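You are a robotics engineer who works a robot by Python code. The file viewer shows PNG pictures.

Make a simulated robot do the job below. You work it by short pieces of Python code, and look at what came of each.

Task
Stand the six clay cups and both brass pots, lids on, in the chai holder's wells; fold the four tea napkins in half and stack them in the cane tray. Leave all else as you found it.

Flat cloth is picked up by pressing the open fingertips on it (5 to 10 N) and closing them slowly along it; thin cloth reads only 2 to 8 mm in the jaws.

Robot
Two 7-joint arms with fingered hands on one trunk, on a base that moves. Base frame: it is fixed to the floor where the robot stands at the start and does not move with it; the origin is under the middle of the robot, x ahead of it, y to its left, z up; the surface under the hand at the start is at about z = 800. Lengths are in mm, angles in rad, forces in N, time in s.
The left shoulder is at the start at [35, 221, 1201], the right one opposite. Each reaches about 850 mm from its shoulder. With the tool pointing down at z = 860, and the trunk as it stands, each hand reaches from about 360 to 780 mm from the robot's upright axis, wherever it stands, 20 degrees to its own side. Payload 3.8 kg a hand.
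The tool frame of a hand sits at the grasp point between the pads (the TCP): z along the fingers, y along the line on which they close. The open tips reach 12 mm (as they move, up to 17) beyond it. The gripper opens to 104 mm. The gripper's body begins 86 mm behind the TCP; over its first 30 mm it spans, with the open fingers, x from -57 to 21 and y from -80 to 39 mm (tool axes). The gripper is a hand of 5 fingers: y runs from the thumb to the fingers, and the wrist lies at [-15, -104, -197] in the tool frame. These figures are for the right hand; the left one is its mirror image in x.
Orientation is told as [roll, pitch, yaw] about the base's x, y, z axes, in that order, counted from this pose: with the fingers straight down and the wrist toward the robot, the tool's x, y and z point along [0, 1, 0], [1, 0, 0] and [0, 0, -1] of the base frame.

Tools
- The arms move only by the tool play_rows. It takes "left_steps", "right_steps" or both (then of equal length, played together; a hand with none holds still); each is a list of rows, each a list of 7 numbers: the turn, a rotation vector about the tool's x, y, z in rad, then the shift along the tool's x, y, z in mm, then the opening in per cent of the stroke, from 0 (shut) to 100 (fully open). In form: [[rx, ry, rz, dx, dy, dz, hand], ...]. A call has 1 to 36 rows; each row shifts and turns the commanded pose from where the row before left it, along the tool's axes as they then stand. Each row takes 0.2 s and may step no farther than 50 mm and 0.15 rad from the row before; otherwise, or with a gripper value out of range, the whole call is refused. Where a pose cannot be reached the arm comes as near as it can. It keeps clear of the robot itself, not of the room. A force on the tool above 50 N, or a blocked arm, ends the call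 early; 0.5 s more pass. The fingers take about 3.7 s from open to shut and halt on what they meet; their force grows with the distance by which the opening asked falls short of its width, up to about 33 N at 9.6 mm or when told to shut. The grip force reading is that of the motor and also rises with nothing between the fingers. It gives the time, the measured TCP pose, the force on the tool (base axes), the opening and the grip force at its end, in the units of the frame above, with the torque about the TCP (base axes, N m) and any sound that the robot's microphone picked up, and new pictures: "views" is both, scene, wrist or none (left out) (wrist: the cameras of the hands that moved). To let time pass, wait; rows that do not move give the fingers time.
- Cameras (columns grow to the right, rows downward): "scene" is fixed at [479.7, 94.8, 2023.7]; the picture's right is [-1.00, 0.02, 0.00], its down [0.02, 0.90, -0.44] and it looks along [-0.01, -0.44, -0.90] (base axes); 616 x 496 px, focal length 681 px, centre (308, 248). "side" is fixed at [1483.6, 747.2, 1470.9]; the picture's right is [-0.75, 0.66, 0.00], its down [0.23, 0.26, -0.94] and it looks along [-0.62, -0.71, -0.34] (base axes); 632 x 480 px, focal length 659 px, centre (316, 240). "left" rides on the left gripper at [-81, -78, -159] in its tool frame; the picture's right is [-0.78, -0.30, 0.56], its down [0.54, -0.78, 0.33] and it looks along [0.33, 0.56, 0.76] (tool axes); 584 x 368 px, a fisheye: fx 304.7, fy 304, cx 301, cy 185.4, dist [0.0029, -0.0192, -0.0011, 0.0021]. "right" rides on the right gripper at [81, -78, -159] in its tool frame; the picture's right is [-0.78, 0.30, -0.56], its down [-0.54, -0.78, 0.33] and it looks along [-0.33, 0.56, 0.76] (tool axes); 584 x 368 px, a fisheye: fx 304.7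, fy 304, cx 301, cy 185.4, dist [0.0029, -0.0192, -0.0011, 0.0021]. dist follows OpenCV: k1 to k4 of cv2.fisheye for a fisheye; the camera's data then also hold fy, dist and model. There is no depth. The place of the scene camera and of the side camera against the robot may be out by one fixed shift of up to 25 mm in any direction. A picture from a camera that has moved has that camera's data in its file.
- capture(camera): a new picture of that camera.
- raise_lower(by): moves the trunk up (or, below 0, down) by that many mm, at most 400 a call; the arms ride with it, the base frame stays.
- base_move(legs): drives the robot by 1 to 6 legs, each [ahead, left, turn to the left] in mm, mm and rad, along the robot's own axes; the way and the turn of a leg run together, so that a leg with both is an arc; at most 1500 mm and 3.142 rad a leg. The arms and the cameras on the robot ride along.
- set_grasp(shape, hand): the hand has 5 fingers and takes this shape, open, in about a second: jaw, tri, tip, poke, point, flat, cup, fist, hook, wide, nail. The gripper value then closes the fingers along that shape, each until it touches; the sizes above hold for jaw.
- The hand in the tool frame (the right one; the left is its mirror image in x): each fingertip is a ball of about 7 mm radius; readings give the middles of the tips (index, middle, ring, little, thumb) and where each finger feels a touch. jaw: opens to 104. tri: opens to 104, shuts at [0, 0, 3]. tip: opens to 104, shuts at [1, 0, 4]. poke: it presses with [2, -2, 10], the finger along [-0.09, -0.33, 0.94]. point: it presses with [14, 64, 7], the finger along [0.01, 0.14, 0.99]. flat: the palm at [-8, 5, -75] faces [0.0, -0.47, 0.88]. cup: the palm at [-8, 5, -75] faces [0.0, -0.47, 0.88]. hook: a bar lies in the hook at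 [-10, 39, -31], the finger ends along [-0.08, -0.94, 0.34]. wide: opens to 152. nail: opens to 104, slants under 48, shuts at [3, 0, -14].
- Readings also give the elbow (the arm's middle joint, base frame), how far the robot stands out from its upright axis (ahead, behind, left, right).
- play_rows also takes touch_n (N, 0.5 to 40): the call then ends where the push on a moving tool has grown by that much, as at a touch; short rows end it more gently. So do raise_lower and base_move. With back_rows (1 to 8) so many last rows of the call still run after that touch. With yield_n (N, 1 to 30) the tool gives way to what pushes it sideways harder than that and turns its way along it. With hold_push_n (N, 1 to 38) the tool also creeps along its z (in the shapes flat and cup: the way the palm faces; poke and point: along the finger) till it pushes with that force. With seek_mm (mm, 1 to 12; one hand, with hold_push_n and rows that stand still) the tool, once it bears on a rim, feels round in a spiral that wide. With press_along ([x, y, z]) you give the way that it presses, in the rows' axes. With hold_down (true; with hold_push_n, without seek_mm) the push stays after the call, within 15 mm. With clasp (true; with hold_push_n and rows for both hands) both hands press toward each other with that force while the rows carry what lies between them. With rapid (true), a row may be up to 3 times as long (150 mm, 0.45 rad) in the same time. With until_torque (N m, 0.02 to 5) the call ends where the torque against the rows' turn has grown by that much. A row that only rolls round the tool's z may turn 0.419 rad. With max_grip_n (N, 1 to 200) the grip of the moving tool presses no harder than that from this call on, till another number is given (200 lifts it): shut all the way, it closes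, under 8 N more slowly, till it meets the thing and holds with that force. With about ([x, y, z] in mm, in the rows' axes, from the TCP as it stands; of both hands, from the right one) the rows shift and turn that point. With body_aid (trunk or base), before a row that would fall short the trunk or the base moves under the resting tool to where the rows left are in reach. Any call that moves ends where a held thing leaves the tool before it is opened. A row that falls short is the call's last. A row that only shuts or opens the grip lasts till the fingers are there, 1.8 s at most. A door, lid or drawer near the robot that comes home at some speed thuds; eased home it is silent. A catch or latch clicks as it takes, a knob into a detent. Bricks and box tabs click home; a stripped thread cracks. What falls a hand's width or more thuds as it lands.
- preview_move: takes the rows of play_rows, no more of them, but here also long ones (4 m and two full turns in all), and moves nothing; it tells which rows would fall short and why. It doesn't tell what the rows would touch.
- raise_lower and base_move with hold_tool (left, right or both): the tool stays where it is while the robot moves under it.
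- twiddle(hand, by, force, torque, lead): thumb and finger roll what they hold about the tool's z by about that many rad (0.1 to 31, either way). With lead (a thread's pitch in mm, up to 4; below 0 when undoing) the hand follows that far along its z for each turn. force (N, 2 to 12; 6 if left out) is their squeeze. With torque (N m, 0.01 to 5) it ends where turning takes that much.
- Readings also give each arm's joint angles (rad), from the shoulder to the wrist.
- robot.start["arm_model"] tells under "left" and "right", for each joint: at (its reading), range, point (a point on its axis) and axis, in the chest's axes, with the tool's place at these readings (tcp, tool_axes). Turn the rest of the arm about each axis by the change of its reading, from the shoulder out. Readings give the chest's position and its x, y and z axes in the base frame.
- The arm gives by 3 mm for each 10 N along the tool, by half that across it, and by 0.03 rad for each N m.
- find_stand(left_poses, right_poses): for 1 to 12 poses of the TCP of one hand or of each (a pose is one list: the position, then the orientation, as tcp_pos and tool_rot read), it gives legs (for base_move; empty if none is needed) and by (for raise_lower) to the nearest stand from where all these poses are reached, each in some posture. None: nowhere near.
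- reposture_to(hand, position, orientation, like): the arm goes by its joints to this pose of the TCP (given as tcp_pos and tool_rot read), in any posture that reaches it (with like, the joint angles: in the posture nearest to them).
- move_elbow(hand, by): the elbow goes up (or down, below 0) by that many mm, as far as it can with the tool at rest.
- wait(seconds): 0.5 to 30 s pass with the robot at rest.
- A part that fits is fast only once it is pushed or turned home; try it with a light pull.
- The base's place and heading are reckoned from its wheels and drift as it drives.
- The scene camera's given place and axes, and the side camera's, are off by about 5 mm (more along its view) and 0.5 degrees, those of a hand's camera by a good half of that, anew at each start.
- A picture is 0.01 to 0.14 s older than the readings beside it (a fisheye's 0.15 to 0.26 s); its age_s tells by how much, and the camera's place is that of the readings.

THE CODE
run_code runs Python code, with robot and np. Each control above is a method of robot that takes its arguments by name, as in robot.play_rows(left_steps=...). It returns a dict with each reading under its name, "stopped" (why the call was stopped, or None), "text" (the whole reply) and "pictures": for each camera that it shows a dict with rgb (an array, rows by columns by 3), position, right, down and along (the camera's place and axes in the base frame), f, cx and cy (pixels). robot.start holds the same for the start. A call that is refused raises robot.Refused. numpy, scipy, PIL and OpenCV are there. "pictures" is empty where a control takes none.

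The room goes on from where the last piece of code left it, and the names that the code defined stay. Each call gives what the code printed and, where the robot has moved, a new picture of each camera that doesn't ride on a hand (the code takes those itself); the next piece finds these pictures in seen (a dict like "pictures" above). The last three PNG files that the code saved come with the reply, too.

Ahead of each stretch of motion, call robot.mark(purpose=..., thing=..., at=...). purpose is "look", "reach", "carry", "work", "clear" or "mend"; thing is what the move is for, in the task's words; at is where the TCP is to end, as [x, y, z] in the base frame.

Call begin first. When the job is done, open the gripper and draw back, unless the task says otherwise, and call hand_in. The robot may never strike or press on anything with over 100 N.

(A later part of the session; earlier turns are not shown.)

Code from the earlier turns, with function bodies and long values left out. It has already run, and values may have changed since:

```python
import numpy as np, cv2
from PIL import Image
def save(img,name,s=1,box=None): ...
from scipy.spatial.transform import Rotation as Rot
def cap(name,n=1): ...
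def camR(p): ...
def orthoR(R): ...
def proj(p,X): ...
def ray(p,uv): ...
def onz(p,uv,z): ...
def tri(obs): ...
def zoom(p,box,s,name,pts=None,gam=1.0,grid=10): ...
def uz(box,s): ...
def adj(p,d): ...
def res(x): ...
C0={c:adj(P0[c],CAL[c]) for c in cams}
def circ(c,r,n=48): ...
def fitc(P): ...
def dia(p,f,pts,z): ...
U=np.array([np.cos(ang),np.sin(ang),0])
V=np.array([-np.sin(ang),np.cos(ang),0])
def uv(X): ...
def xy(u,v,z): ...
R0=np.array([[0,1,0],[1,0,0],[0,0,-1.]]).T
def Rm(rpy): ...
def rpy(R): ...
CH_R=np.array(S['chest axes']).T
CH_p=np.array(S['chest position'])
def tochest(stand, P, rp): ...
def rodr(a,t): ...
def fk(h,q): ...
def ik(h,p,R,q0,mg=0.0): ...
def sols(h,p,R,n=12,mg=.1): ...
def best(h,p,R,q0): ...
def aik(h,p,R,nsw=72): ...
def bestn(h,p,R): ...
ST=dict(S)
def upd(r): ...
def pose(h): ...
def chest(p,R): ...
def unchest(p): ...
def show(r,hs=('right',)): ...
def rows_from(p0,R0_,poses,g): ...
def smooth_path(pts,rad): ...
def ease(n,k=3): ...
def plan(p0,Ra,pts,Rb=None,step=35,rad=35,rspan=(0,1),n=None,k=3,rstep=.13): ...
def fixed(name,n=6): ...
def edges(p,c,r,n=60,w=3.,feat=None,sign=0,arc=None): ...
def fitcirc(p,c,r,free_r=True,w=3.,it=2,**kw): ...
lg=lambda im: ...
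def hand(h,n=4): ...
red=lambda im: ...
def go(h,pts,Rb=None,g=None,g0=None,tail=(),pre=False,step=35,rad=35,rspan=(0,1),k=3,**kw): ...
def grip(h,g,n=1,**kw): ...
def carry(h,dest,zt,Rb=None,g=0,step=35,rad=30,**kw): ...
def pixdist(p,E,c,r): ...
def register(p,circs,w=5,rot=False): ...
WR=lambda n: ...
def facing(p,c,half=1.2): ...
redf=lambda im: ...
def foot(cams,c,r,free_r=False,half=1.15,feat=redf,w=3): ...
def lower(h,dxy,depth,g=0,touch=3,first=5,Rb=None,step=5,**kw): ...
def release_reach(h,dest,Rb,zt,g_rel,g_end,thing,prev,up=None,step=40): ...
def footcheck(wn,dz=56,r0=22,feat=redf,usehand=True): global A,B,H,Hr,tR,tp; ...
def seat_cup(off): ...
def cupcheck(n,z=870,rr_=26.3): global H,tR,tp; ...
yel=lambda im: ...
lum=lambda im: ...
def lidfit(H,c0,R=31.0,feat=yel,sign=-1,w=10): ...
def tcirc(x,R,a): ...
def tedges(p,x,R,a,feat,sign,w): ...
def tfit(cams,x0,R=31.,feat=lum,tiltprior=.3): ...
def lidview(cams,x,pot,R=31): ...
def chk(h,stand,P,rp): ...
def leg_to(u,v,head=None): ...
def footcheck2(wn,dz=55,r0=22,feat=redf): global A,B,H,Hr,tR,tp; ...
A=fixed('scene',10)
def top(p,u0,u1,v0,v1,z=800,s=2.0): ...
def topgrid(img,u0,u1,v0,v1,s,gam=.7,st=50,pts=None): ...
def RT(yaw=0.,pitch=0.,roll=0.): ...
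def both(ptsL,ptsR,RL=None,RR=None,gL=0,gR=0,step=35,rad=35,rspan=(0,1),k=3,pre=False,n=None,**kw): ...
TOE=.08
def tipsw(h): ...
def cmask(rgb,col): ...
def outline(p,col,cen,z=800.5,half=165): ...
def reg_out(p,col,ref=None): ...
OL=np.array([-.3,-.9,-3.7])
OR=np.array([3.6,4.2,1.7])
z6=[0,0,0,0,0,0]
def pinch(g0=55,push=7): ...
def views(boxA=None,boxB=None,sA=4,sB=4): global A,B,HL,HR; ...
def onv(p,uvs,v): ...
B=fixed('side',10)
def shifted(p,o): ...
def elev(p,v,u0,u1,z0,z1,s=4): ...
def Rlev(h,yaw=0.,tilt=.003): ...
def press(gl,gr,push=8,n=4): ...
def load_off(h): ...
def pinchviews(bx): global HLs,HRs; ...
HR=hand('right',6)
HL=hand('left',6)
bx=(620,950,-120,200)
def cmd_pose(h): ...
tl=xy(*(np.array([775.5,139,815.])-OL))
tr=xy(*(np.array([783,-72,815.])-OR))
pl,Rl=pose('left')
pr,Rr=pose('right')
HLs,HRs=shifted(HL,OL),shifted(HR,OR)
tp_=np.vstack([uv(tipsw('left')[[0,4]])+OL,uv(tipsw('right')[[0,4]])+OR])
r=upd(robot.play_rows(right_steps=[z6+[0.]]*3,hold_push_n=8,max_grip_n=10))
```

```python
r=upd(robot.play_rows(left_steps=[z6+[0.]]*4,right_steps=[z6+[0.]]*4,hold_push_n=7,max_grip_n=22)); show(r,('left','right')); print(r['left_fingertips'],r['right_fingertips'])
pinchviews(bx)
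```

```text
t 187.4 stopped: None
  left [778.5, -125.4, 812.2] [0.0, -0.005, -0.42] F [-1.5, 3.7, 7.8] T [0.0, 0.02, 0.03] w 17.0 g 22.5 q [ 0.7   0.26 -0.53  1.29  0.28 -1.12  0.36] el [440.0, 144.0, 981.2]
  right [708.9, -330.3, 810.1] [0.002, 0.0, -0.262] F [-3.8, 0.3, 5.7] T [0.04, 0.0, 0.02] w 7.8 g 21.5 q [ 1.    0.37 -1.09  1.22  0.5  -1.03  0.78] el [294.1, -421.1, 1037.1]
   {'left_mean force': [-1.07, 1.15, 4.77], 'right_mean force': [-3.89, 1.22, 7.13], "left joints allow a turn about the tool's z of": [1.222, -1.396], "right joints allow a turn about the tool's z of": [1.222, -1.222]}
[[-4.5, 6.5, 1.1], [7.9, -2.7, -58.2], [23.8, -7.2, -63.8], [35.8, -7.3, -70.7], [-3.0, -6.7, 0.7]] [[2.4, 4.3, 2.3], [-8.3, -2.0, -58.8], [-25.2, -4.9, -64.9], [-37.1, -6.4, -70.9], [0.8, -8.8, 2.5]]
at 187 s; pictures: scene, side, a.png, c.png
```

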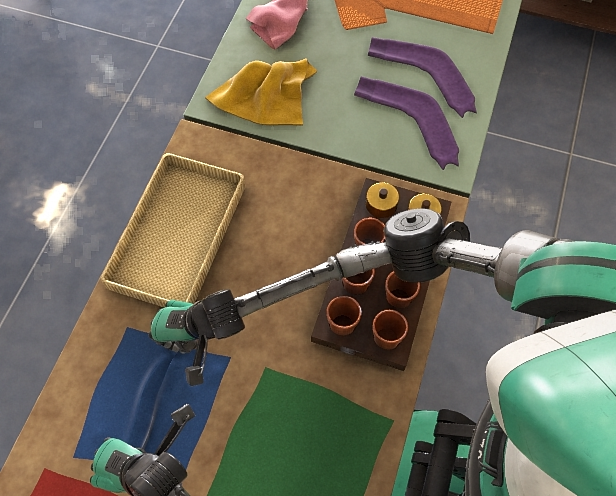

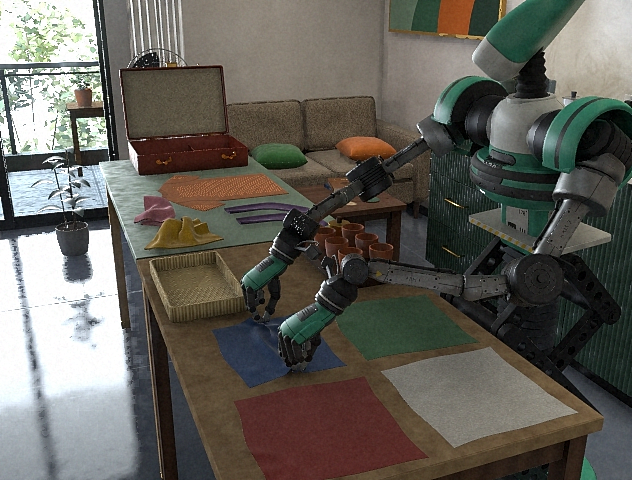

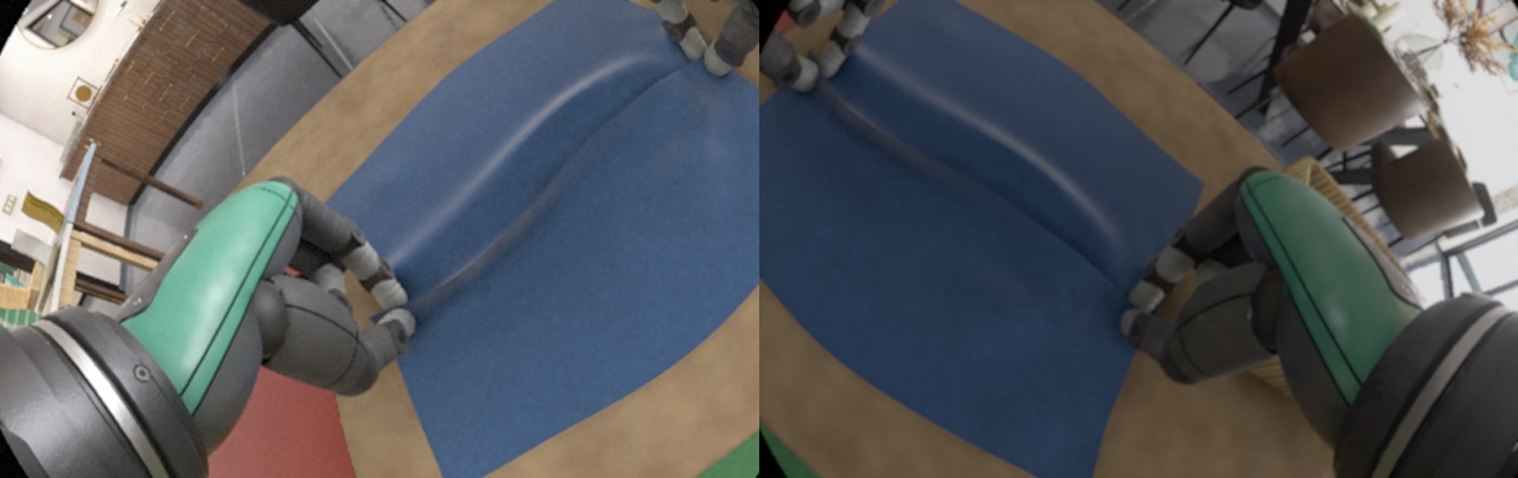

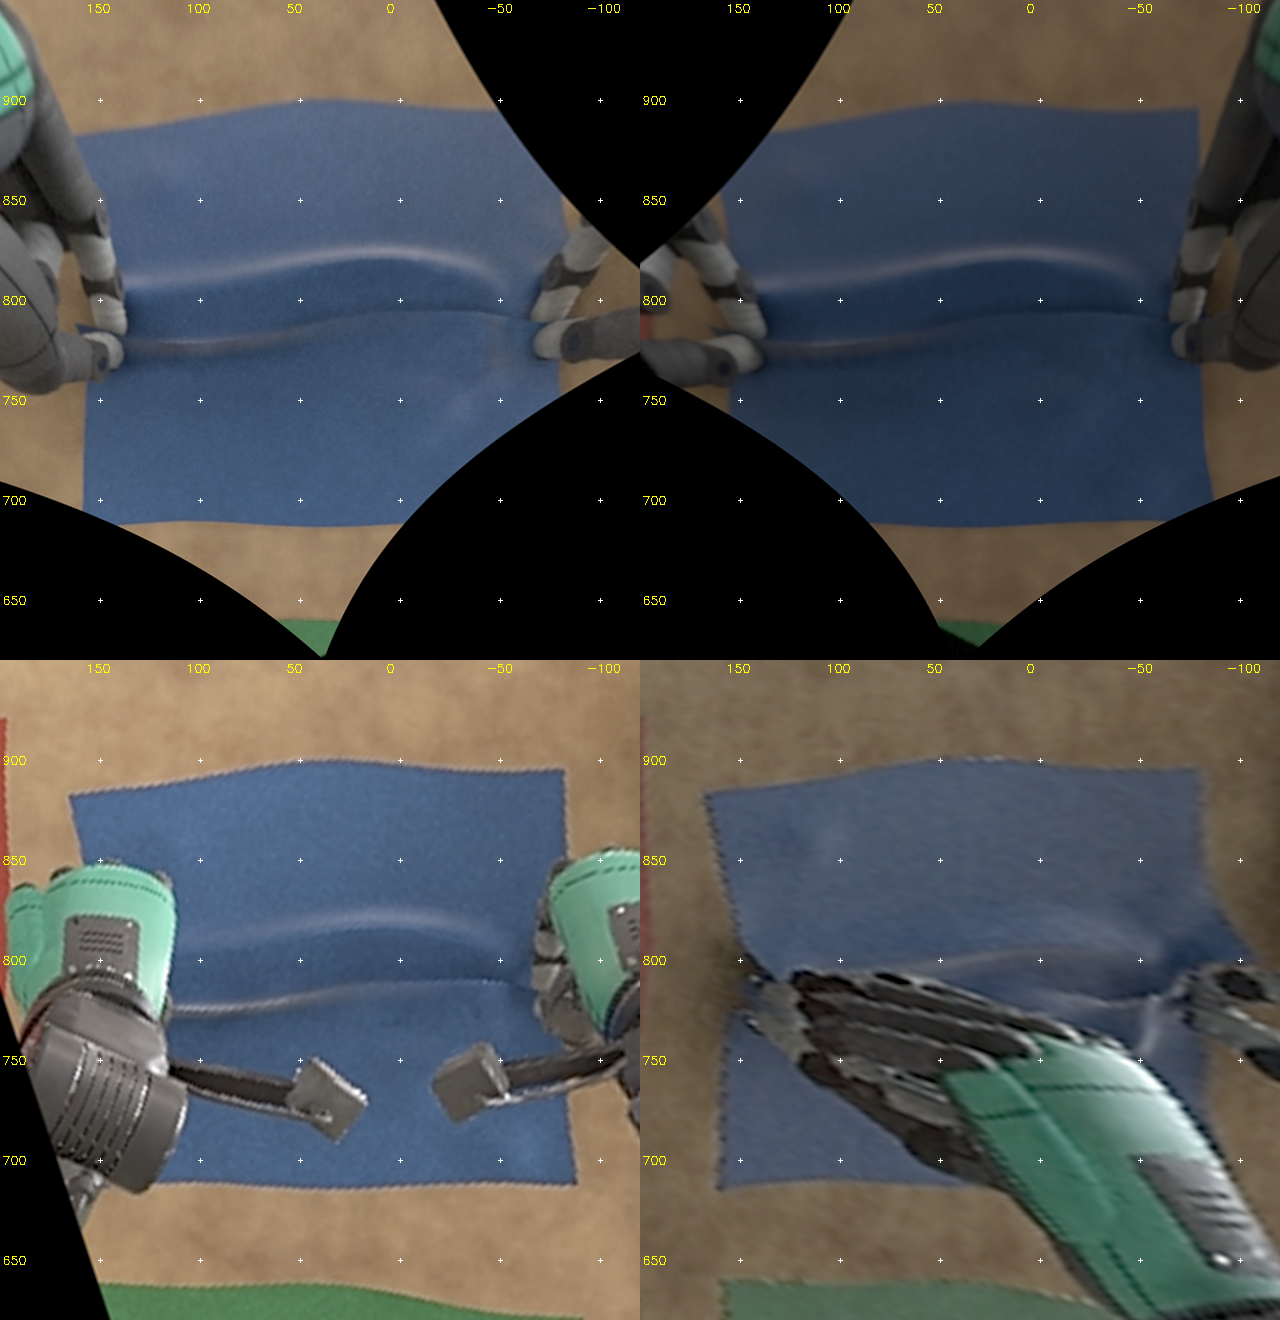

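```python
pl,Rl=pose('left'); pr,Rr=pose('right')
robot.mark(purpose='work',thing='blue tea napkin',at=(pr+[0,0,160]).tolist())
r=both([pl+[0,0,50]],[pr+[0,0,50]],None,None,0,0,step=10,k=2); print(r['left_fingertips'],r['right_fingertips'])
views(None,(180,250,380,410),4,6)
```

```text
t 189.5 stopped: None
  left [778.6, -127.5, 856.5] [0.0, 0.0, -0.423] F [-0.3, 0.1, 0.0] T [-0.02, -0.04, 0.0] w 10.8 g 22.0 q [ 0.74  0.26 -0.51  1.38  0.3  -1.24  0.36] el [449.1, 144.9, 989.0]
  right [711.0, -332.8, 856.6] [0.002, 0.002, -0.265] F [0.9, 1.2, -0.1] T [-0.03, -0.03, -0.03] w 3.8 g 21.9 q [ 1.04  0.4  -1.06  1.31  0.53 -1.14  0.76] el [296.0, -430.8, 1050.0]
   {"left joints allow a turn about the tool's z of": [1.396, -1.571], "right joints allow a turn about the tool's z of": [1.396, -1.396]}
[[-2.3, 7.2, 1.4], [7.1, -1.3, -59.5], [24.8, -4.1, -65.1], [36.8, -6.1, -69.5], [-1.5, -6.8, 0.4]] [[1.8, 4.4, 3.2], [-8.3, -2.0, -58.8], [-25.2, -4.9, -64.9], [-37.1, -6.4, -70.9], [-0.8, -8.3, 1.7]]
at 190 s; pictures: scene, side, a.png, b.png
```

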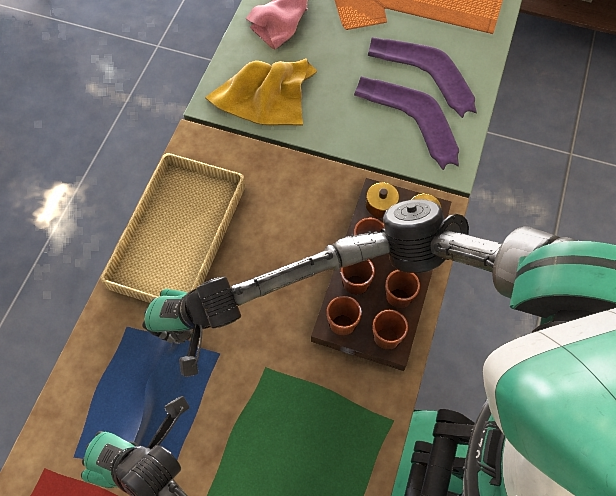

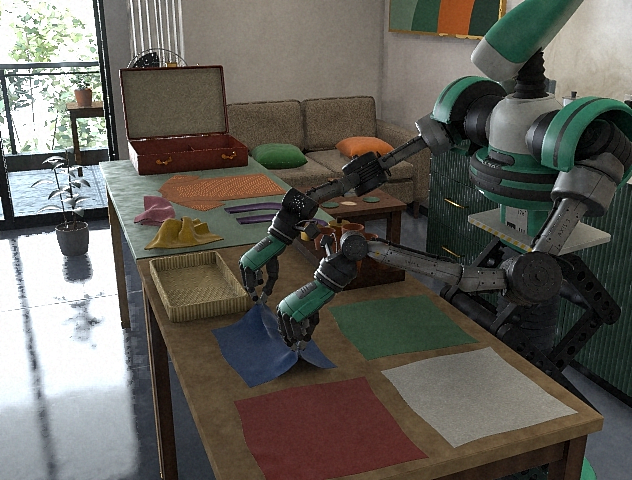

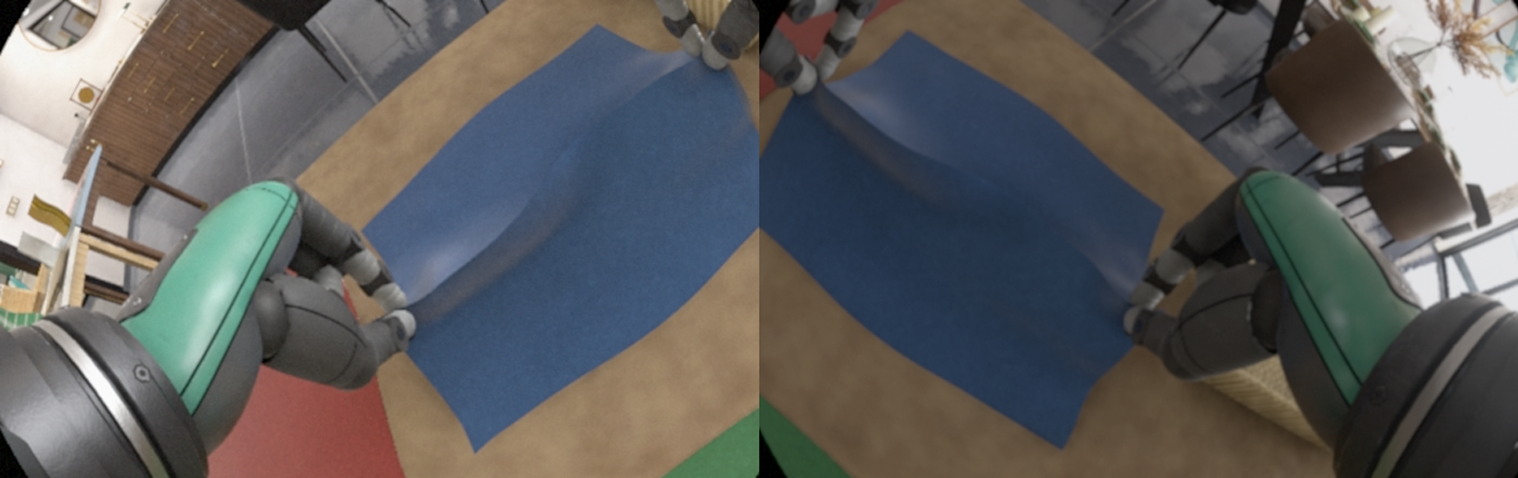

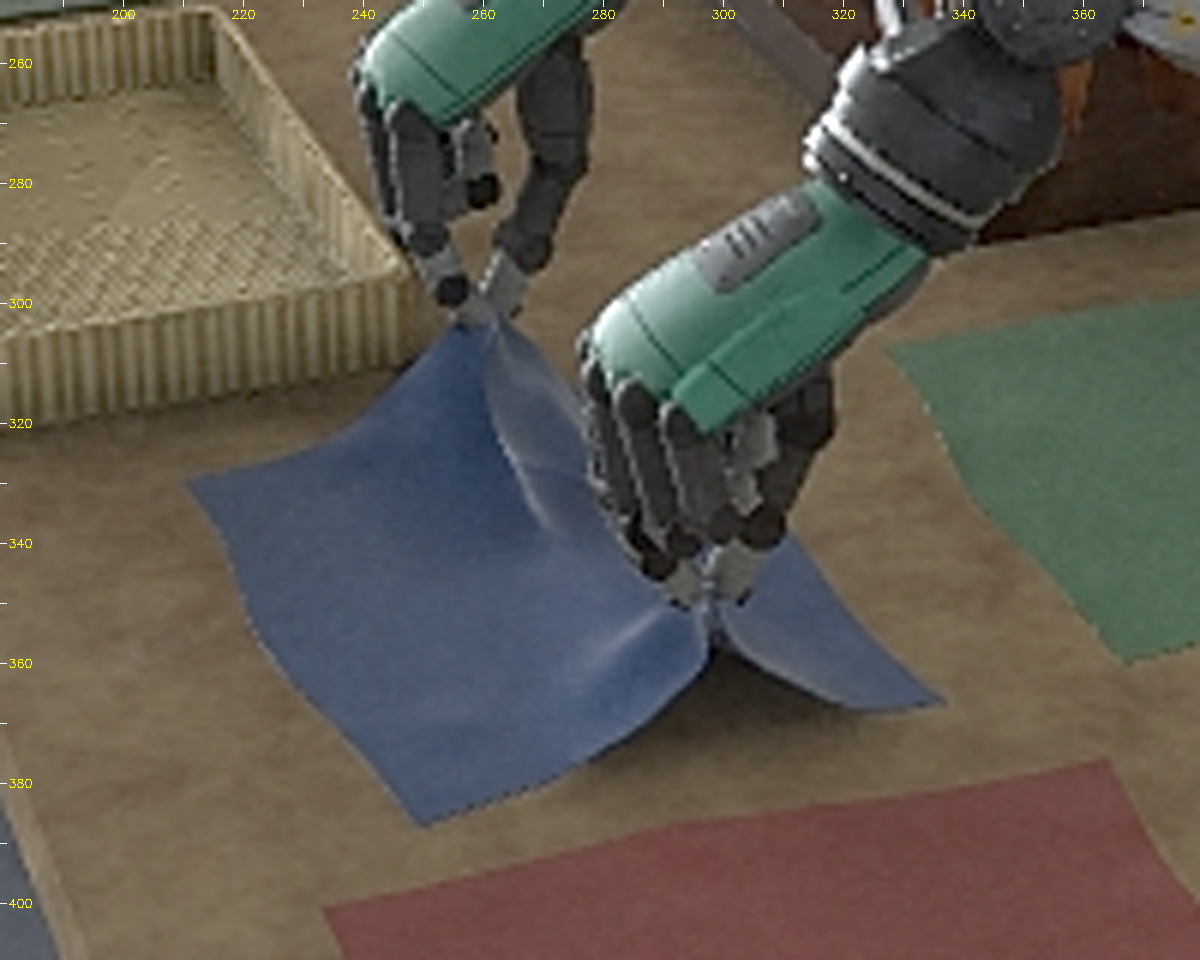

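```python
pl,Rl=pose('left'); pr,Rr=pose('right')
r=both([pl+[0,0,120]+4*V],[pr+[0,0,120]-4*V],None,None,0,0,step=15,k=2); print(r['left_fingertips'],r['right_fingertips'])
r=upd(robot.wait(seconds=0.5)); show(r,('left','right'))
views((30,290,250,496),(180,220,380,410),4,5)
```

```text
t 193.0 stopped: None
  left [780.3, -123.7, 976.0] [0.0, 0.0, -0.424] F [-0.5, -0.6, 0.0] T [0.05, -0.05, 0.04] w 10.8 g 22.0 q [ 0.9   0.27 -0.46  1.49  0.37 -1.51  0.34] el [479.1, 135.9, 1024.2]
  right [708.6, -335.8, 976.1] [0.0, 0.002, -0.265] F [-0.2, 0.5, -0.2] T [-0.03, -0.06, -0.01] w 3.8 g 22.3 q [ 1.2   0.43 -0.98  1.44  0.66 -1.38  0.72] el [310.1, -446.2, 1092.1]
   {"left joints allow a turn about the tool's z of": [1.571, -1.745], "right joints allow a turn about the tool's z of": [1.571, -1.571]}
[[-2.3, 7.2, 1.4], [7.1, -1.3, -59.5], [24.8, -4.1, -65.1], [36.8, -6.1, -69.5], [-1.5, -6.8, 0.4]] [[1.8, 4.4, 3.2], [-8.3, -2.0, -58.8], [-25.2, -4.9, -64.9], [-37.1, -6.4, -70.9], [-0.6, -6.8, 0.7]]
t 193.6 stopped: None
  left [780.3, -123.8, 976.0] [0.0, 0.0, -0.424] F [-0.6, -0.3, 0.1] T [0.01, -0.05, 0.03] w 10.8 g 21.9 q [ 0.9   0.27 -0.46  1.49  0.37 -1.51  0.34] el [479.1, 135.9, 1024.2]
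  right [708.6, -335.8, 975.8] [0.0, 0.002, -0.265] F [-0.3, 0.2, -0.2] T [-0.01, -0.07, -0.01] w 3.8 g 22.0 q [ 1.2   0.43 -0.98  1.44  0.66 -1.38  0.72] el [310.1, -446.2, 1092.1]
   {'left_mean force': [-0.49, -0.37, 0.04], 'right_mean force': [-0.32, 0.39, -0.31]}
at 194 s; pictures: scene, side, a.png, b.png, c.png
```

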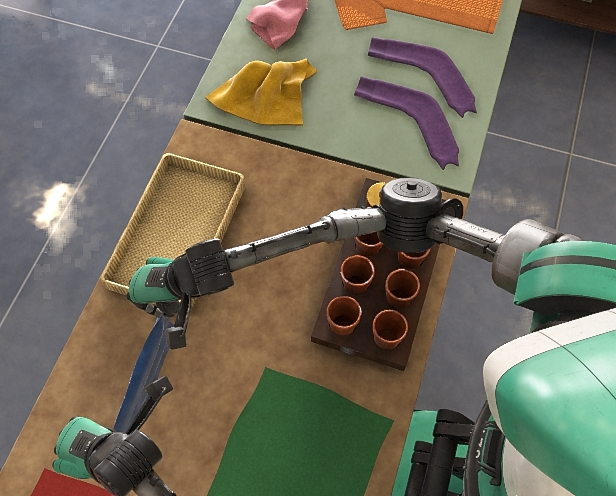

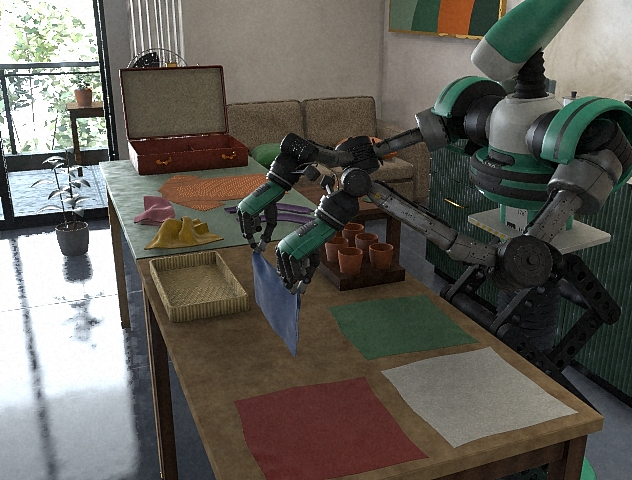

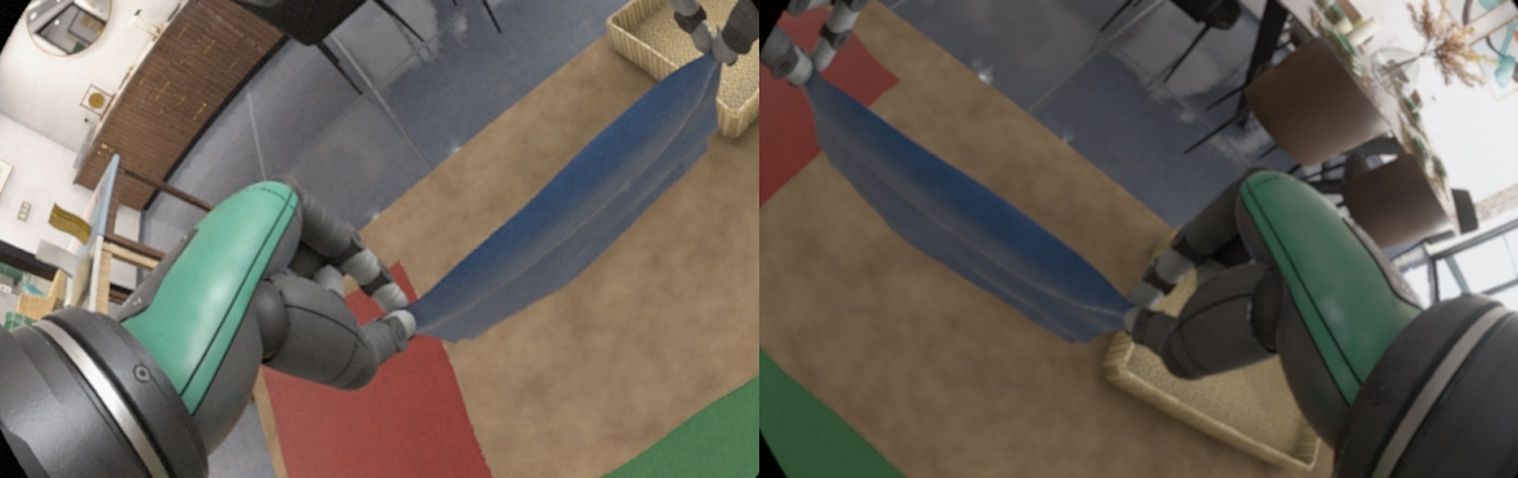

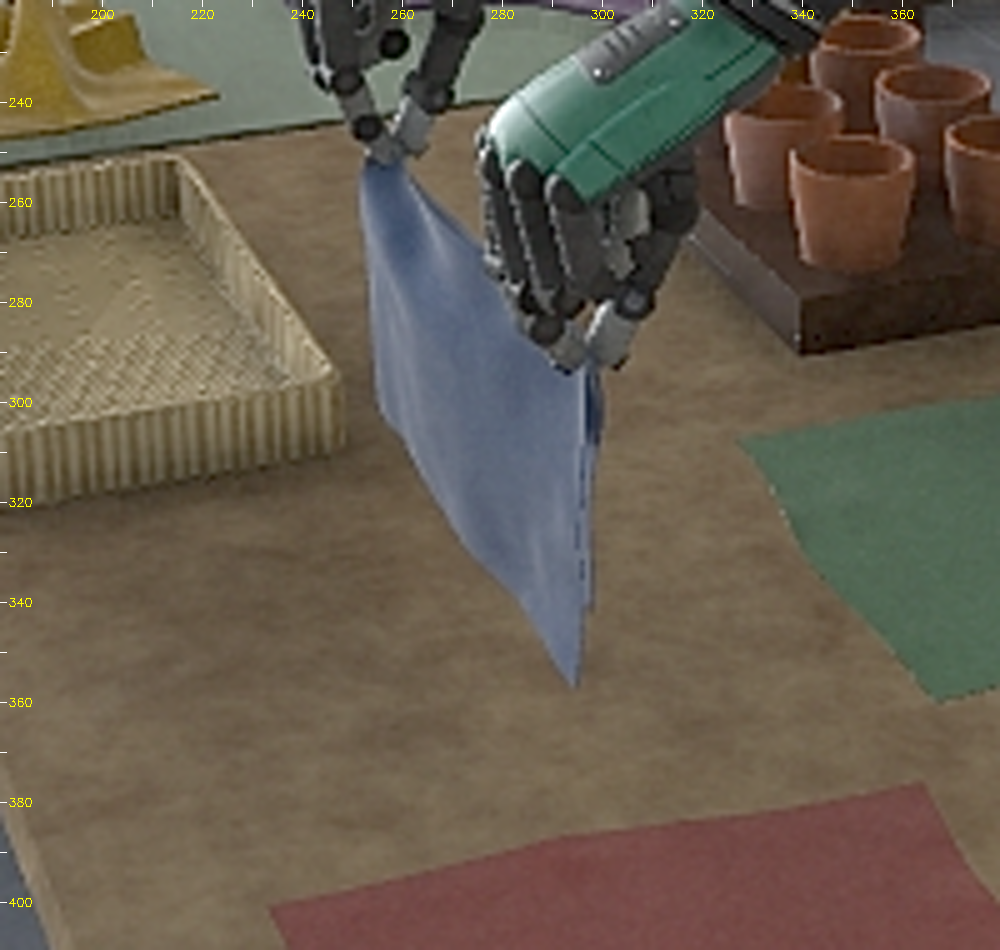

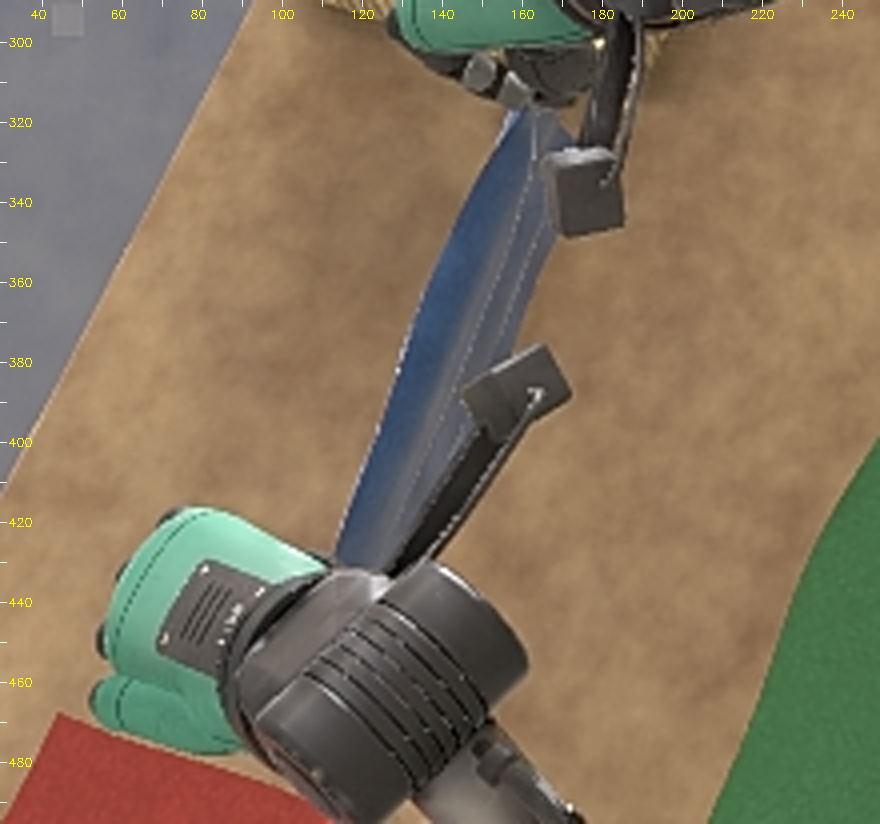

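```python
import inspect
A=fixed('scene',3);B=fixed('side',3)
HL=hand('left',2);HR=hand('right',2)
from PIL import Image
im=np.zeros((496+368,616+632,3),np.uint8)
im[:496,:616]=A['rgb'];im[:480,616:]=B['rgb'];im[496:,:584]=HL['rgb'];im[496:,616:616+584]=HR['rgb']
Image.fromarray(im).save('a.png')
```

```text
at 194 s; pictures: a.png
```

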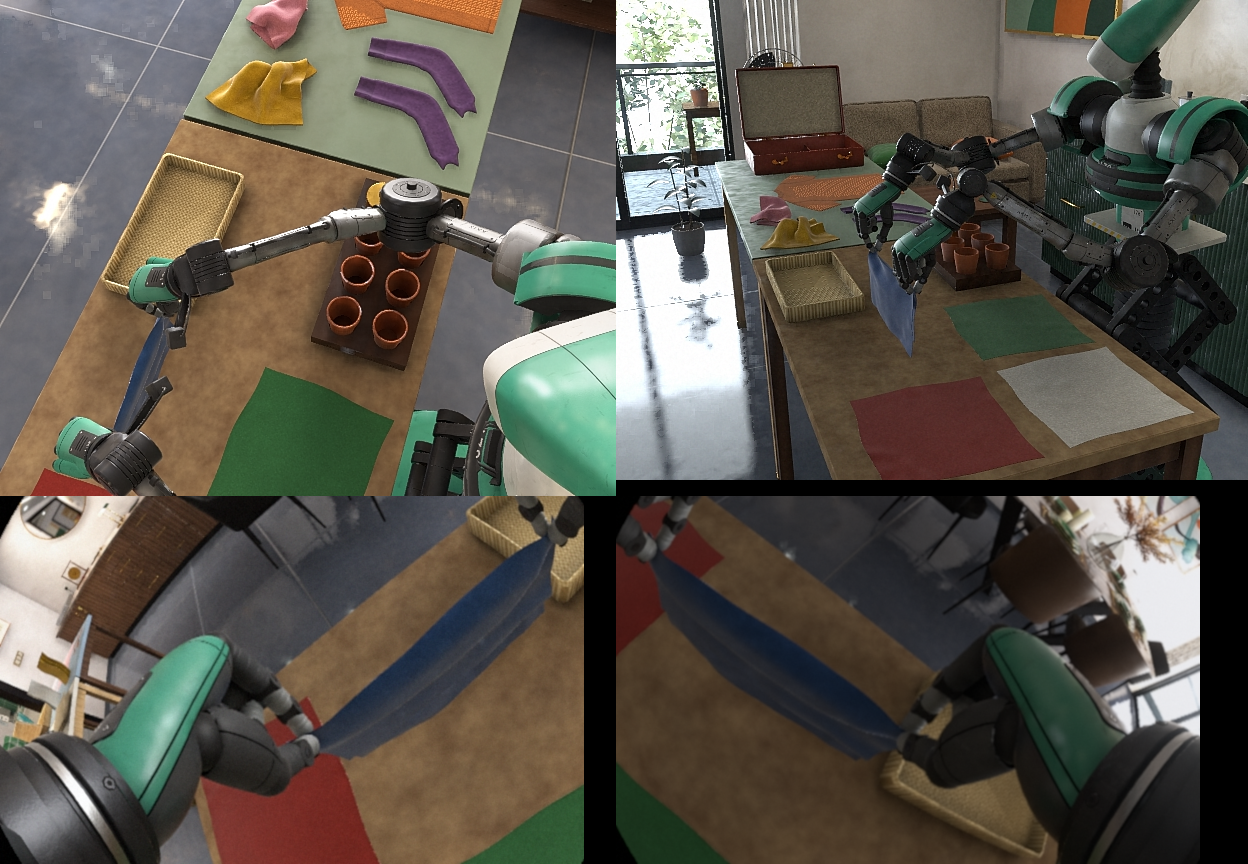

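```python
B=fixed('side',10); HL=hand('left',6);HR=hand('right',6)
zoom(B,(235,235,325,370),7,'a.png',gam=.7)
zoom(HL,(300,20,584,290),3,'b.png',gam=.55)
zoom(HR,(20,40,320,290),3,'c.png',gam=.55)
print(tipsw('left'),tipsw('right'))
print(uv(tipsw('left')),uv(tipsw('right')))
```

```text
[[ 785.916 -128.858  974.6  ]
 [ 782.036 -116.794 1035.5  ]
 [ 786.766  -99.509 1041.1  ]
 [ 789.88   -87.749 1045.5  ]
 [ 773.485 -122.37   975.6  ]] [[ 713.312 -335.214  972.591]
 [ 704.609 -343.317 1034.604]
 [ 697.396 -358.871 1040.71 ]
 [ 692.843 -369.966 1046.713]
 [ 701.879 -334.598  975.114]]
[[ 783.832  140.98   974.6  ]
 [ 776.146  151.057 1035.5  ]
 [ 774.833  168.929 1041.1  ]
 [ 773.841  181.054 1045.5  ]
 [ 769.948  142.946  975.6  ]] [[ 784.304  -77.774  972.591]
 [ 778.807  -88.319 1034.604]
 [ 777.202 -105.388 1040.71 ]
 [ 776.616 -117.367 1046.713]
 [ 773.322  -81.011  975.114]]
at 194 s; pictures: a.png, b.png, c.png
```

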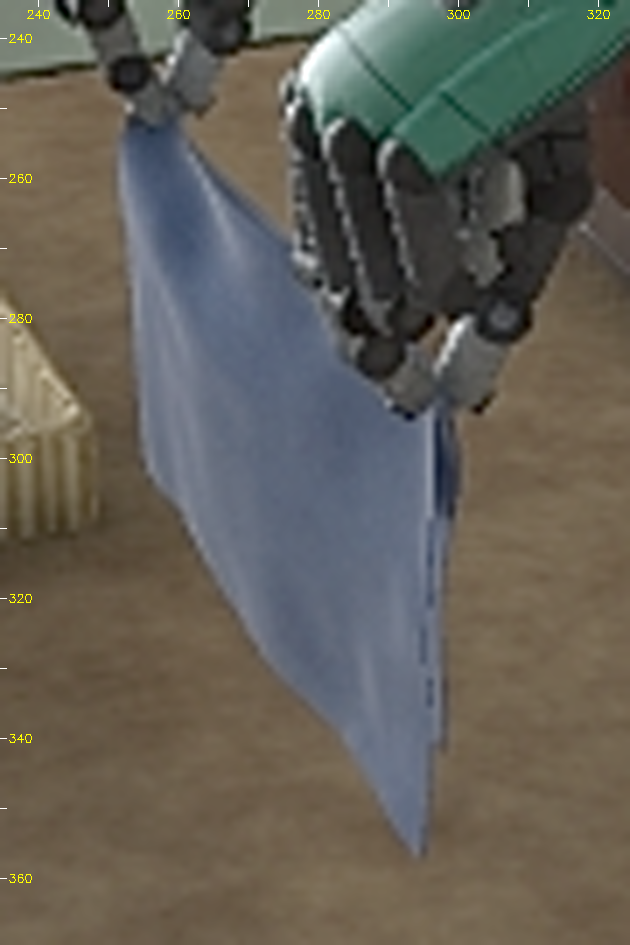

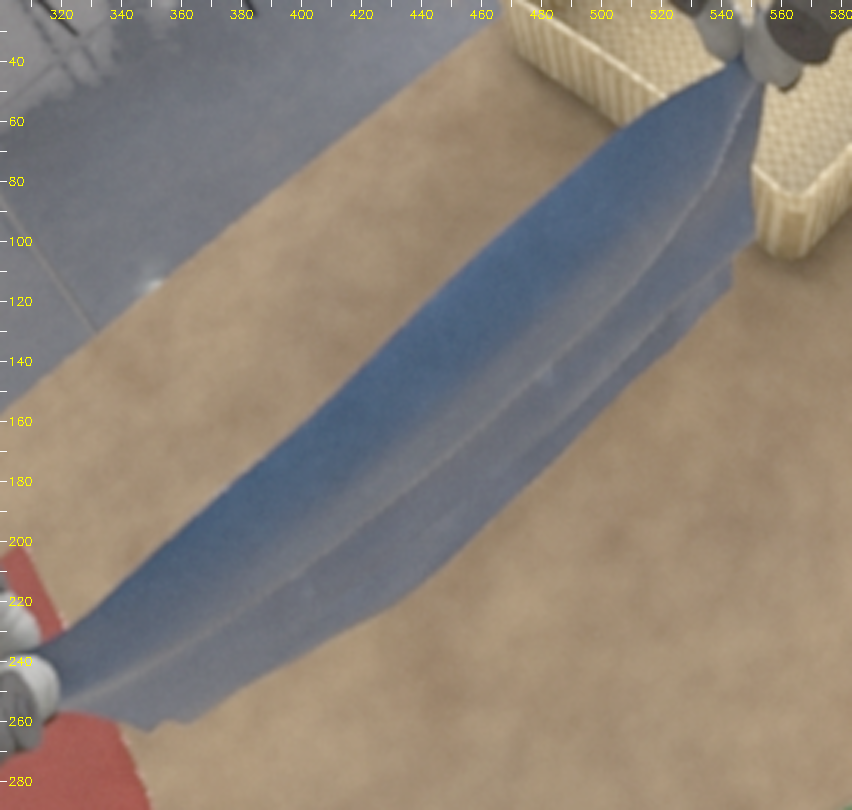

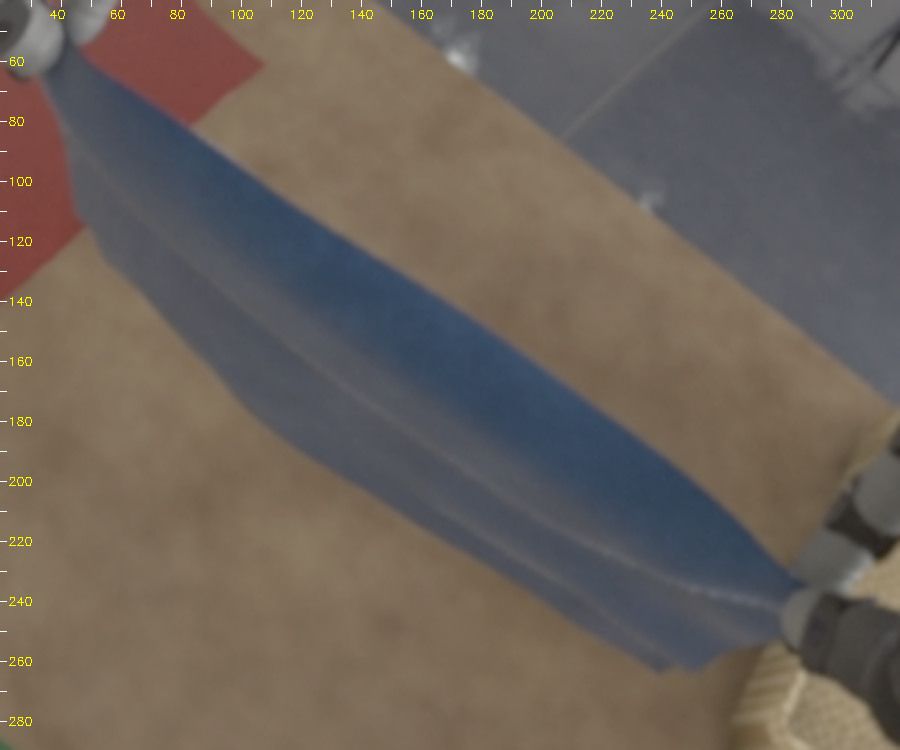

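```python
HLs,HRs=shifted(HL,OL),shifted(HR,OR)
def T3(*a):
    r=tri(list(a)); return r
for nm,a in dict(Lfar=[(B,(294.5,357)),(HRs,(54,126)),(HLs,(362,260))],Lnear=[(B,(297.5,341.5)),(HRs,(45.5,110)),(HLs,(348,263))],Rfar=[(B,(254.5,301)),(HLs,(543,116)),(HRs,(240,263))],Rnear=[(HLs,(551.5,98)),(HRs,(251,263))]).items():
    try:
        r=tri(a); print(nm,r, uv(r[0] if isinstance(r,tuple) else r))
    except Exception as e: print(e)
```

```text
Lfar (array([ 797.3  , -116.162,  837.881]), [array([ 0.2, -0. ]), array([ 0.7, -0.3]), array([-0. ,  0.4])]) [790.323 156.75  837.881]
Lnear (array([ 793.528, -111.284,  871.189]), [array([0.3, 0.1]), array([ 0.1, -0. ]), array([-0.1, -0.5])]) [785.138 160.087 871.189]
Rfar (array([ 716.976, -349.622,  844.292]), [array([0.6, 0.4]), array([-0.7, -2.4]), array([-0.6,  0.7])]) [792.569 -90.132 844.292]
Rnear (array([ 709.629, -342.728,  888.41 ]), [array([-1.1, -1.3]), array([-0.8,  1.4])]) [783.342 -86.087 888.41 ]
at 194 s; pictures: none, as the robot has not moved
```

```python
print(CH_p,CH_R)
for stand in ((160,-270,0),(165,-290,0)):
  for (u,z) in ((815,990),(815,945),(815,905),(870,865),(928,822)):
    for pit in (0,.2,.35,.5,.65):
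        print(stand,u,z,pit,chk('left',stand,(u,-186,z),[0,-pit,-TOE]),chk('right',stand,(u,-406,z),[0,-pit,TOE]))
def rpy(R): 
    return Rot.from_matrix(R@R0.T).as_euler('xyz')
x0,y0,h0=ST['robot x, y, heading']
for pit in (.2,.35,.5):
    print(pit,robot.find_stand(left_poses=[list(xy(928,-186,822))+list(rpy(RT(-TOE,pit)))],right_poses=[list(xy(928,-406,822))+list(rpy(RT(TOE,pit)))])['text'])
```

```text
[  -4.3   -0.2 1203.9] [[ 0.996  0.     0.087]
 [ 0.     1.    -0.   ]
 [-0.087  0.     0.996]]
(160, -270, 0) 815 990 0  0.88(q4 1.30 el z 1189)  0.96(q4 1.35 el z 1198)
(160, -270, 0) 815 990 0.2  0.98(q4 1.50 el z 1179)  0.96(q4 1.55 el z 1172)
(160, -270, 0) 815 990 0.35  0.90(q4 1.61 el z 1100)  0.86(q4 1.66 el z 1179)
(160, -270, 0) 815 990 0.5  0.82(q4 1.69 el z 1024)  0.78(q4 1.73 el z 1186)
(160, -270, 0) 815 990 0.65  0.78(q4 1.73 el z 984)  0.74(q4 1.77 el z 1172)
(160, -270, 0) 815 945 0  0.87(q4 1.28 el z 1168)  0.98(q4 1.34 el z 1162)
(160, -270, 0) 815 945 0.2  0.96(q4 1.47 el z 1156)  0.99(q4 1.52 el z 1150)
(160, -270, 0) 815 945 0.35  0.94(q4 1.57 el z 1080)  0.90(q4 1.62 el z 1157)
(160, -270, 0) 815 945 0.5  0.88(q4 1.64 el z 1021)  0.83(q4 1.68 el z 1145)
(160, -270, 0) 815 945 0.65  0.85(q4 1.67 el z 995)  0.80(q4 1.71 el z 1132)
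(160, -270, 0) 815 905 0  0.85(q4 1.25 el z 1148)  0.97(q4 1.30 el z 1144)
(160, -270, 0) 815 905 0.2  0.94(q4 1.43 el z 1137)  1.04(q4 1.48 el z 1132)
(160, -270, 0) 815 905 0.35  0.99(q4 1.52 el z 1110)  0.95(q4 1.56 el z 1121)
(160, -270, 0) 815 905 0.5  0.94(q4 1.57 el z 1036)  0.90(q4 1.62 el z 1125)
(160, -270, 0) 815 905 0.65  0.92(q4 1.59 el z 1010)  0.88(q4 1.63 el z 1112)
(160, -270, 0) 870 865 0  0.60(q4 0.74 el z 1130)  0.73(q4 0.83 el z 1136)
(160, -270, 0) 870 865 0.2  0.75(q4 1.02 el z 1117)  0.87(q4 1.08 el z 1126)
(160, -270, 0) 870 865 0.35  0.81(q4 1.14 el z 1106)  0.93(q4 1.19 el z 1104)
(160, -270, 0) 870 865 0.5  0.84(q4 1.20 el z 1094)  0.96(q4 1.25 el z 1091)
(160, -270, 0) 870 865 0.65  0.85(q4 1.22 el z 1079)  0.97(q4 1.27 el z 1078)
(160, -270, 0) 928 822 0 -1.00 -1.00
(160, -270, 0) 928 822 0.2 -1.00 -1.00
(160, -270, 0) 928 822 0.35 -1.00  0.45(q4 0.49 el z 1110)
(160, -270, 0) 928 822 0.5 -1.00  0.60(q4 0.63 el z 1096)
(160, -270, 0) 928 822 0.65 -1.00  0.62(q4 0.66 el z 1083)
(165, -290, 0) 815 990 0  0.91(q4 1.36 el z 1193)  0.93(q4 1.37 el z 1195)
(165, -290, 0) 815 990 0.2  0.96(q4 1.55 el z 1166)  0.95(q4 1.56 el z 1185)
(165, -290, 0) 815 990 0.35  0.86(q4 1.66 el z 1055)  0.85(q4 1.67 el z 1175)
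(165, -290, 0) 815 990 0.5  0.78(q4 1.73 el z 998)  0.77(q4 1.74 el z 1181)
(165, -290, 0) 815 990 0.65  0.74(q4 1.77 el z 973)  0.73(q4 1.78 el z 1168)
(165, -290, 0) 815 945 0  0.93(q4 1.34 el z 1171)  0.96(q4 1.35 el z 1173)
(165, -290, 0) 815 945 0.2  0.99(q4 1.52 el z 1144)  0.98(q4 1.53 el z 1146)
(165, -290, 0) 815 945 0.35  0.90(q4 1.62 el z 1037)  0.89(q4 1.63 el z 1153)
(165, -290, 0) 815 945 0.5  0.83(q4 1.68 el z 997)  0.82(q4 1.69 el z 1140)
(165, -290, 0) 815 945 0.65  0.81(q4 1.71 el z 973)  0.80(q4 1.72 el z 1144)
(165, -290, 0) 815 905 0  0.92(q4 1.30 el z 1152)  0.94(q4 1.31 el z 1154)
(165, -290, 0) 815 905 0.2  1.00(q4 1.48 el z 1125)  1.03(q4 1.49 el z 1128)
(165, -290, 0) 815 905 0.35  0.95(q4 1.56 el z 1037)  0.94(q4 1.57 el z 1116)
(165, -290, 0) 815 905 0.5  0.90(q4 1.62 el z 1010)  0.89(q4 1.63 el z 1121)
(165, -290, 0) 815 905 0.65  0.88(q4 1.63 el z 986)  0.87(q4 1.64 el z 1106)
(165, -290, 0) 870 865 0  0.68(q4 0.83 el z 1132)  0.71(q4 0.85 el z 1133)
(165, -290, 0) 870 865 0.2  0.82(q4 1.09 el z 1121)  0.84(q4 1.10 el z 1123)
(165, -290, 0) 870 865 0.35  0.87(q4 1.20 el z 1110)  0.90(q4 1.21 el z 1112)
(165, -290, 0) 870 865 0.5  0.91(q4 1.26 el z 1098)  0.93(q4 1.27 el z 1087)
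(165, -290, 0) 870 865 0.65  0.91(q4 1.27 el z 1071)  0.94(q4 1.28 el z 1073)
(165, -290, 0) 928 822 0 -1.00 -1.00
(165, -290, 0) 928 822 0.2 -1.00 -1.00
(165, -290, 0) 928 822 0.35 -1.00  0.50(q4 0.54 el z 1112)
(165, -290, 0) 928 822 0.5  0.60(q4 0.65 el z 1077)  0.63(q4 0.67 el z 1078)
(165, -290, 0) 928 822 0.65  0.61(q4 0.67 el z 1063)  0.64(q4 0.69 el z 1064)
0.2 legs: [[75.0, -150.0, 0.0]]
by: -100.0
0.35 legs: [[0.0, -225.0, 0.0]]
by: -200.0
0.5 legs: [[0.0, -225.0, 0.0]]
by: -200.0
at 194 s; pictures: scene, side
```

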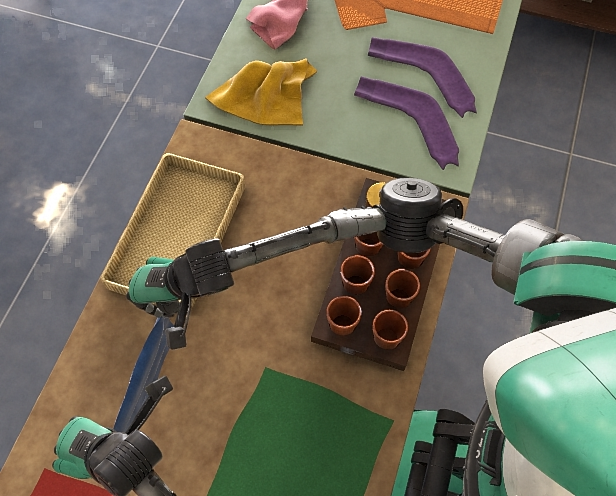

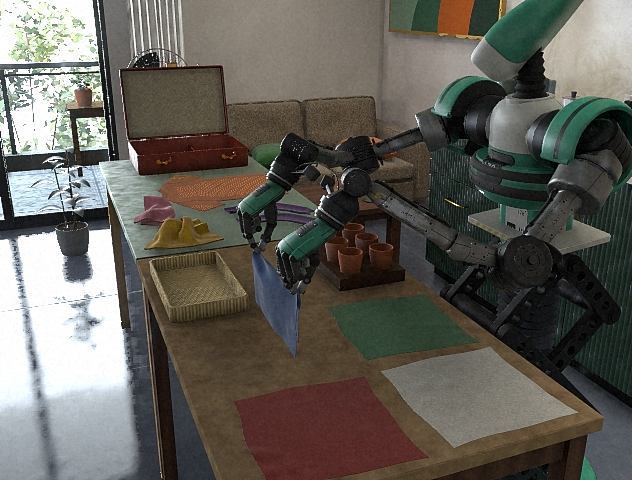

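```python
A=fixed('scene',6)
print(type(C0),C0.keys() if isinstance(C0,dict) else len(C0))
sc=C0['scene'] if isinstance(C0,dict) else C0[0]; sd=C0['side'] if isinstance(C0,dict) else C0[1]
im=np.zeros((496,616+632,3),np.uint8); im[:,:616]=sc['rgb']; im[:480,616:]=sd['rgb']
im=(255*(im/255.)**.7).astype(np.uint8); Image.fromarray(im).save('a.png')
for stand in ((160,-260,-.05),(165,-260,-.05),(165,-250,-.06),(165,-240,-.075)):
  for (u,z) in ((928,822),(918,822)):
    for pit in (.4,.5,.6):
        print(stand,u,z,pit,chk('left',stand,(u,-186,z),[0,-pit,-TOE]),chk('right',stand,(u,-406,z),[0,-pit,TOE]))
print(robot.start['arm_model']['left'][3] if isinstance(robot.start['arm_model']['left'],list) else robot.start['arm_model']['left'])
```

```text
<class 'dict'> dict_keys(['scene', 'side', 'left', 'right'])
(160, -260, -0.05) 928 822 0.4  0.55(q4 0.59 el z 1071) -1.00
(160, -260, -0.05) 928 822 0.5  0.60(q4 0.66 el z 1077) -1.00
(160, -260, -0.05) 928 822 0.6  0.62(q4 0.68 el z 1068)  0.47(q4 0.51 el z 1088)
(160, -260, -0.05) 918 822 0.4  0.63(q4 0.71 el z 1085)  0.52(q4 0.55 el z 1109)
(160, -260, -0.05) 918 822 0.5  0.66(q4 0.77 el z 1077)  0.60(q4 0.63 el z 1094)
(160, -260, -0.05) 918 822 0.6  0.67(q4 0.79 el z 1067)  0.62(q4 0.66 el z 1075)
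(165, -260, -0.05) 928 822 0.4  0.60(q4 0.65 el z 1086) -1.00
(165, -260, -0.05) 928 822 0.5  0.63(q4 0.72 el z 1077)  0.52(q4 0.56 el z 1100)
(165, -260, -0.05) 928 822 0.6  0.64(q4 0.74 el z 1068)  0.55(q4 0.59 el z 1088)
(165, -260, -0.05) 918 822 0.4  0.66(q4 0.77 el z 1085)  0.59(q4 0.63 el z 1103)
(165, -260, -0.05) 918 822 0.5  0.68(q4 0.82 el z 1077)  0.64(q4 0.69 el z 1078)
(165, -260, -0.05) 918 822 0.6  0.69(q4 0.83 el z 1067)  0.66(q4 0.71 el z 1069)
(165, -250, -0.06) 928 822 0.4  0.59(q4 0.66 el z 1085) -1.00
(165, -250, -0.06) 928 822 0.5  0.63(q4 0.72 el z 1076)  0.50(q4 0.53 el z 1099)
(165, -250, -0.06) 928 822 0.6  0.64(q4 0.74 el z 1067)  0.53(q4 0.57 el z 1087)
(165, -250, -0.06) 918 822 0.4  0.65(q4 0.77 el z 1085)  0.57(q4 0.61 el z 1107)
(165, -250, -0.06) 918 822 0.5  0.68(q4 0.82 el z 1076)  0.64(q4 0.67 el z 1085)
(165, -250, -0.06) 918 822 0.6  0.68(q4 0.83 el z 1067)  0.66(q4 0.70 el z 1070)
(165, -240, -0.075) 928 822 0.4  0.60(q4 0.67 el z 1085) -1.00
(165, -240, -0.075) 928 822 0.5  0.63(q4 0.73 el z 1076)  0.45(q4 0.48 el z 1089)
(165, -240, -0.075) 928 822 0.6  0.64(q4 0.75 el z 1067)  0.49(q4 0.52 el z 1089)
(165, -240, -0.075) 918 822 0.4  0.65(q4 0.78 el z 1085)  0.53(q4 0.56 el z 1105)
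(165, -240, -0.075) 918 822 0.5  0.68(q4 0.82 el z 1076)  0.61(q4 0.64 el z 1095)
(165, -240, -0.075) 918 822 0.6  0.68(q4 0.84 el z 1066)  0.63(q4 0.67 el z 1081)
{'at': [0.61261, 0.0384, -0.72117, 2.10871, -0.0555, -1.98776, 0.699], 'range': [[-1.15192, 2.96706], [-0.40143, 2.56563], [-2.56563, 2.56563], [0.03491, 2.51327], [-2.86234, 2.86234], [-2.00713, 2.00713], [-3.00197, 3.00197]], 'point': [[39.8, 152.2, 0.2], [39.8, 221.2, 0.2], [90.1, 224.6, -71.4], [226.2, 212.9, -226.3], [276.1, 142.4, -159.8], [330.9, 11.6, 12.4], [367.9, 11.5, -28.3]], 'axis': [[0.0, -1.0, 0.0001], [0.818, 0.0001, 0.5752], [-0.5748, -0.0383, 0.8174], [-0.5235, -0.7506, -0.4033], [-0.2456, 0.5861, -0.7721], [-0.4774, -0.7664, -0.4299], [-0.6719, 0.003, 0.7407]], 'slides': [False, False, False, False, False, False, False], 'tcp': [452.8, -4.1, -174.5], 'tool_axes': [[0.0011, 1.0, -0.0031], [0.9959, -0.0008, 0.0908], [0.0908, -0.0032, -0.9959]]}
at 194 s; pictures: a.png
```

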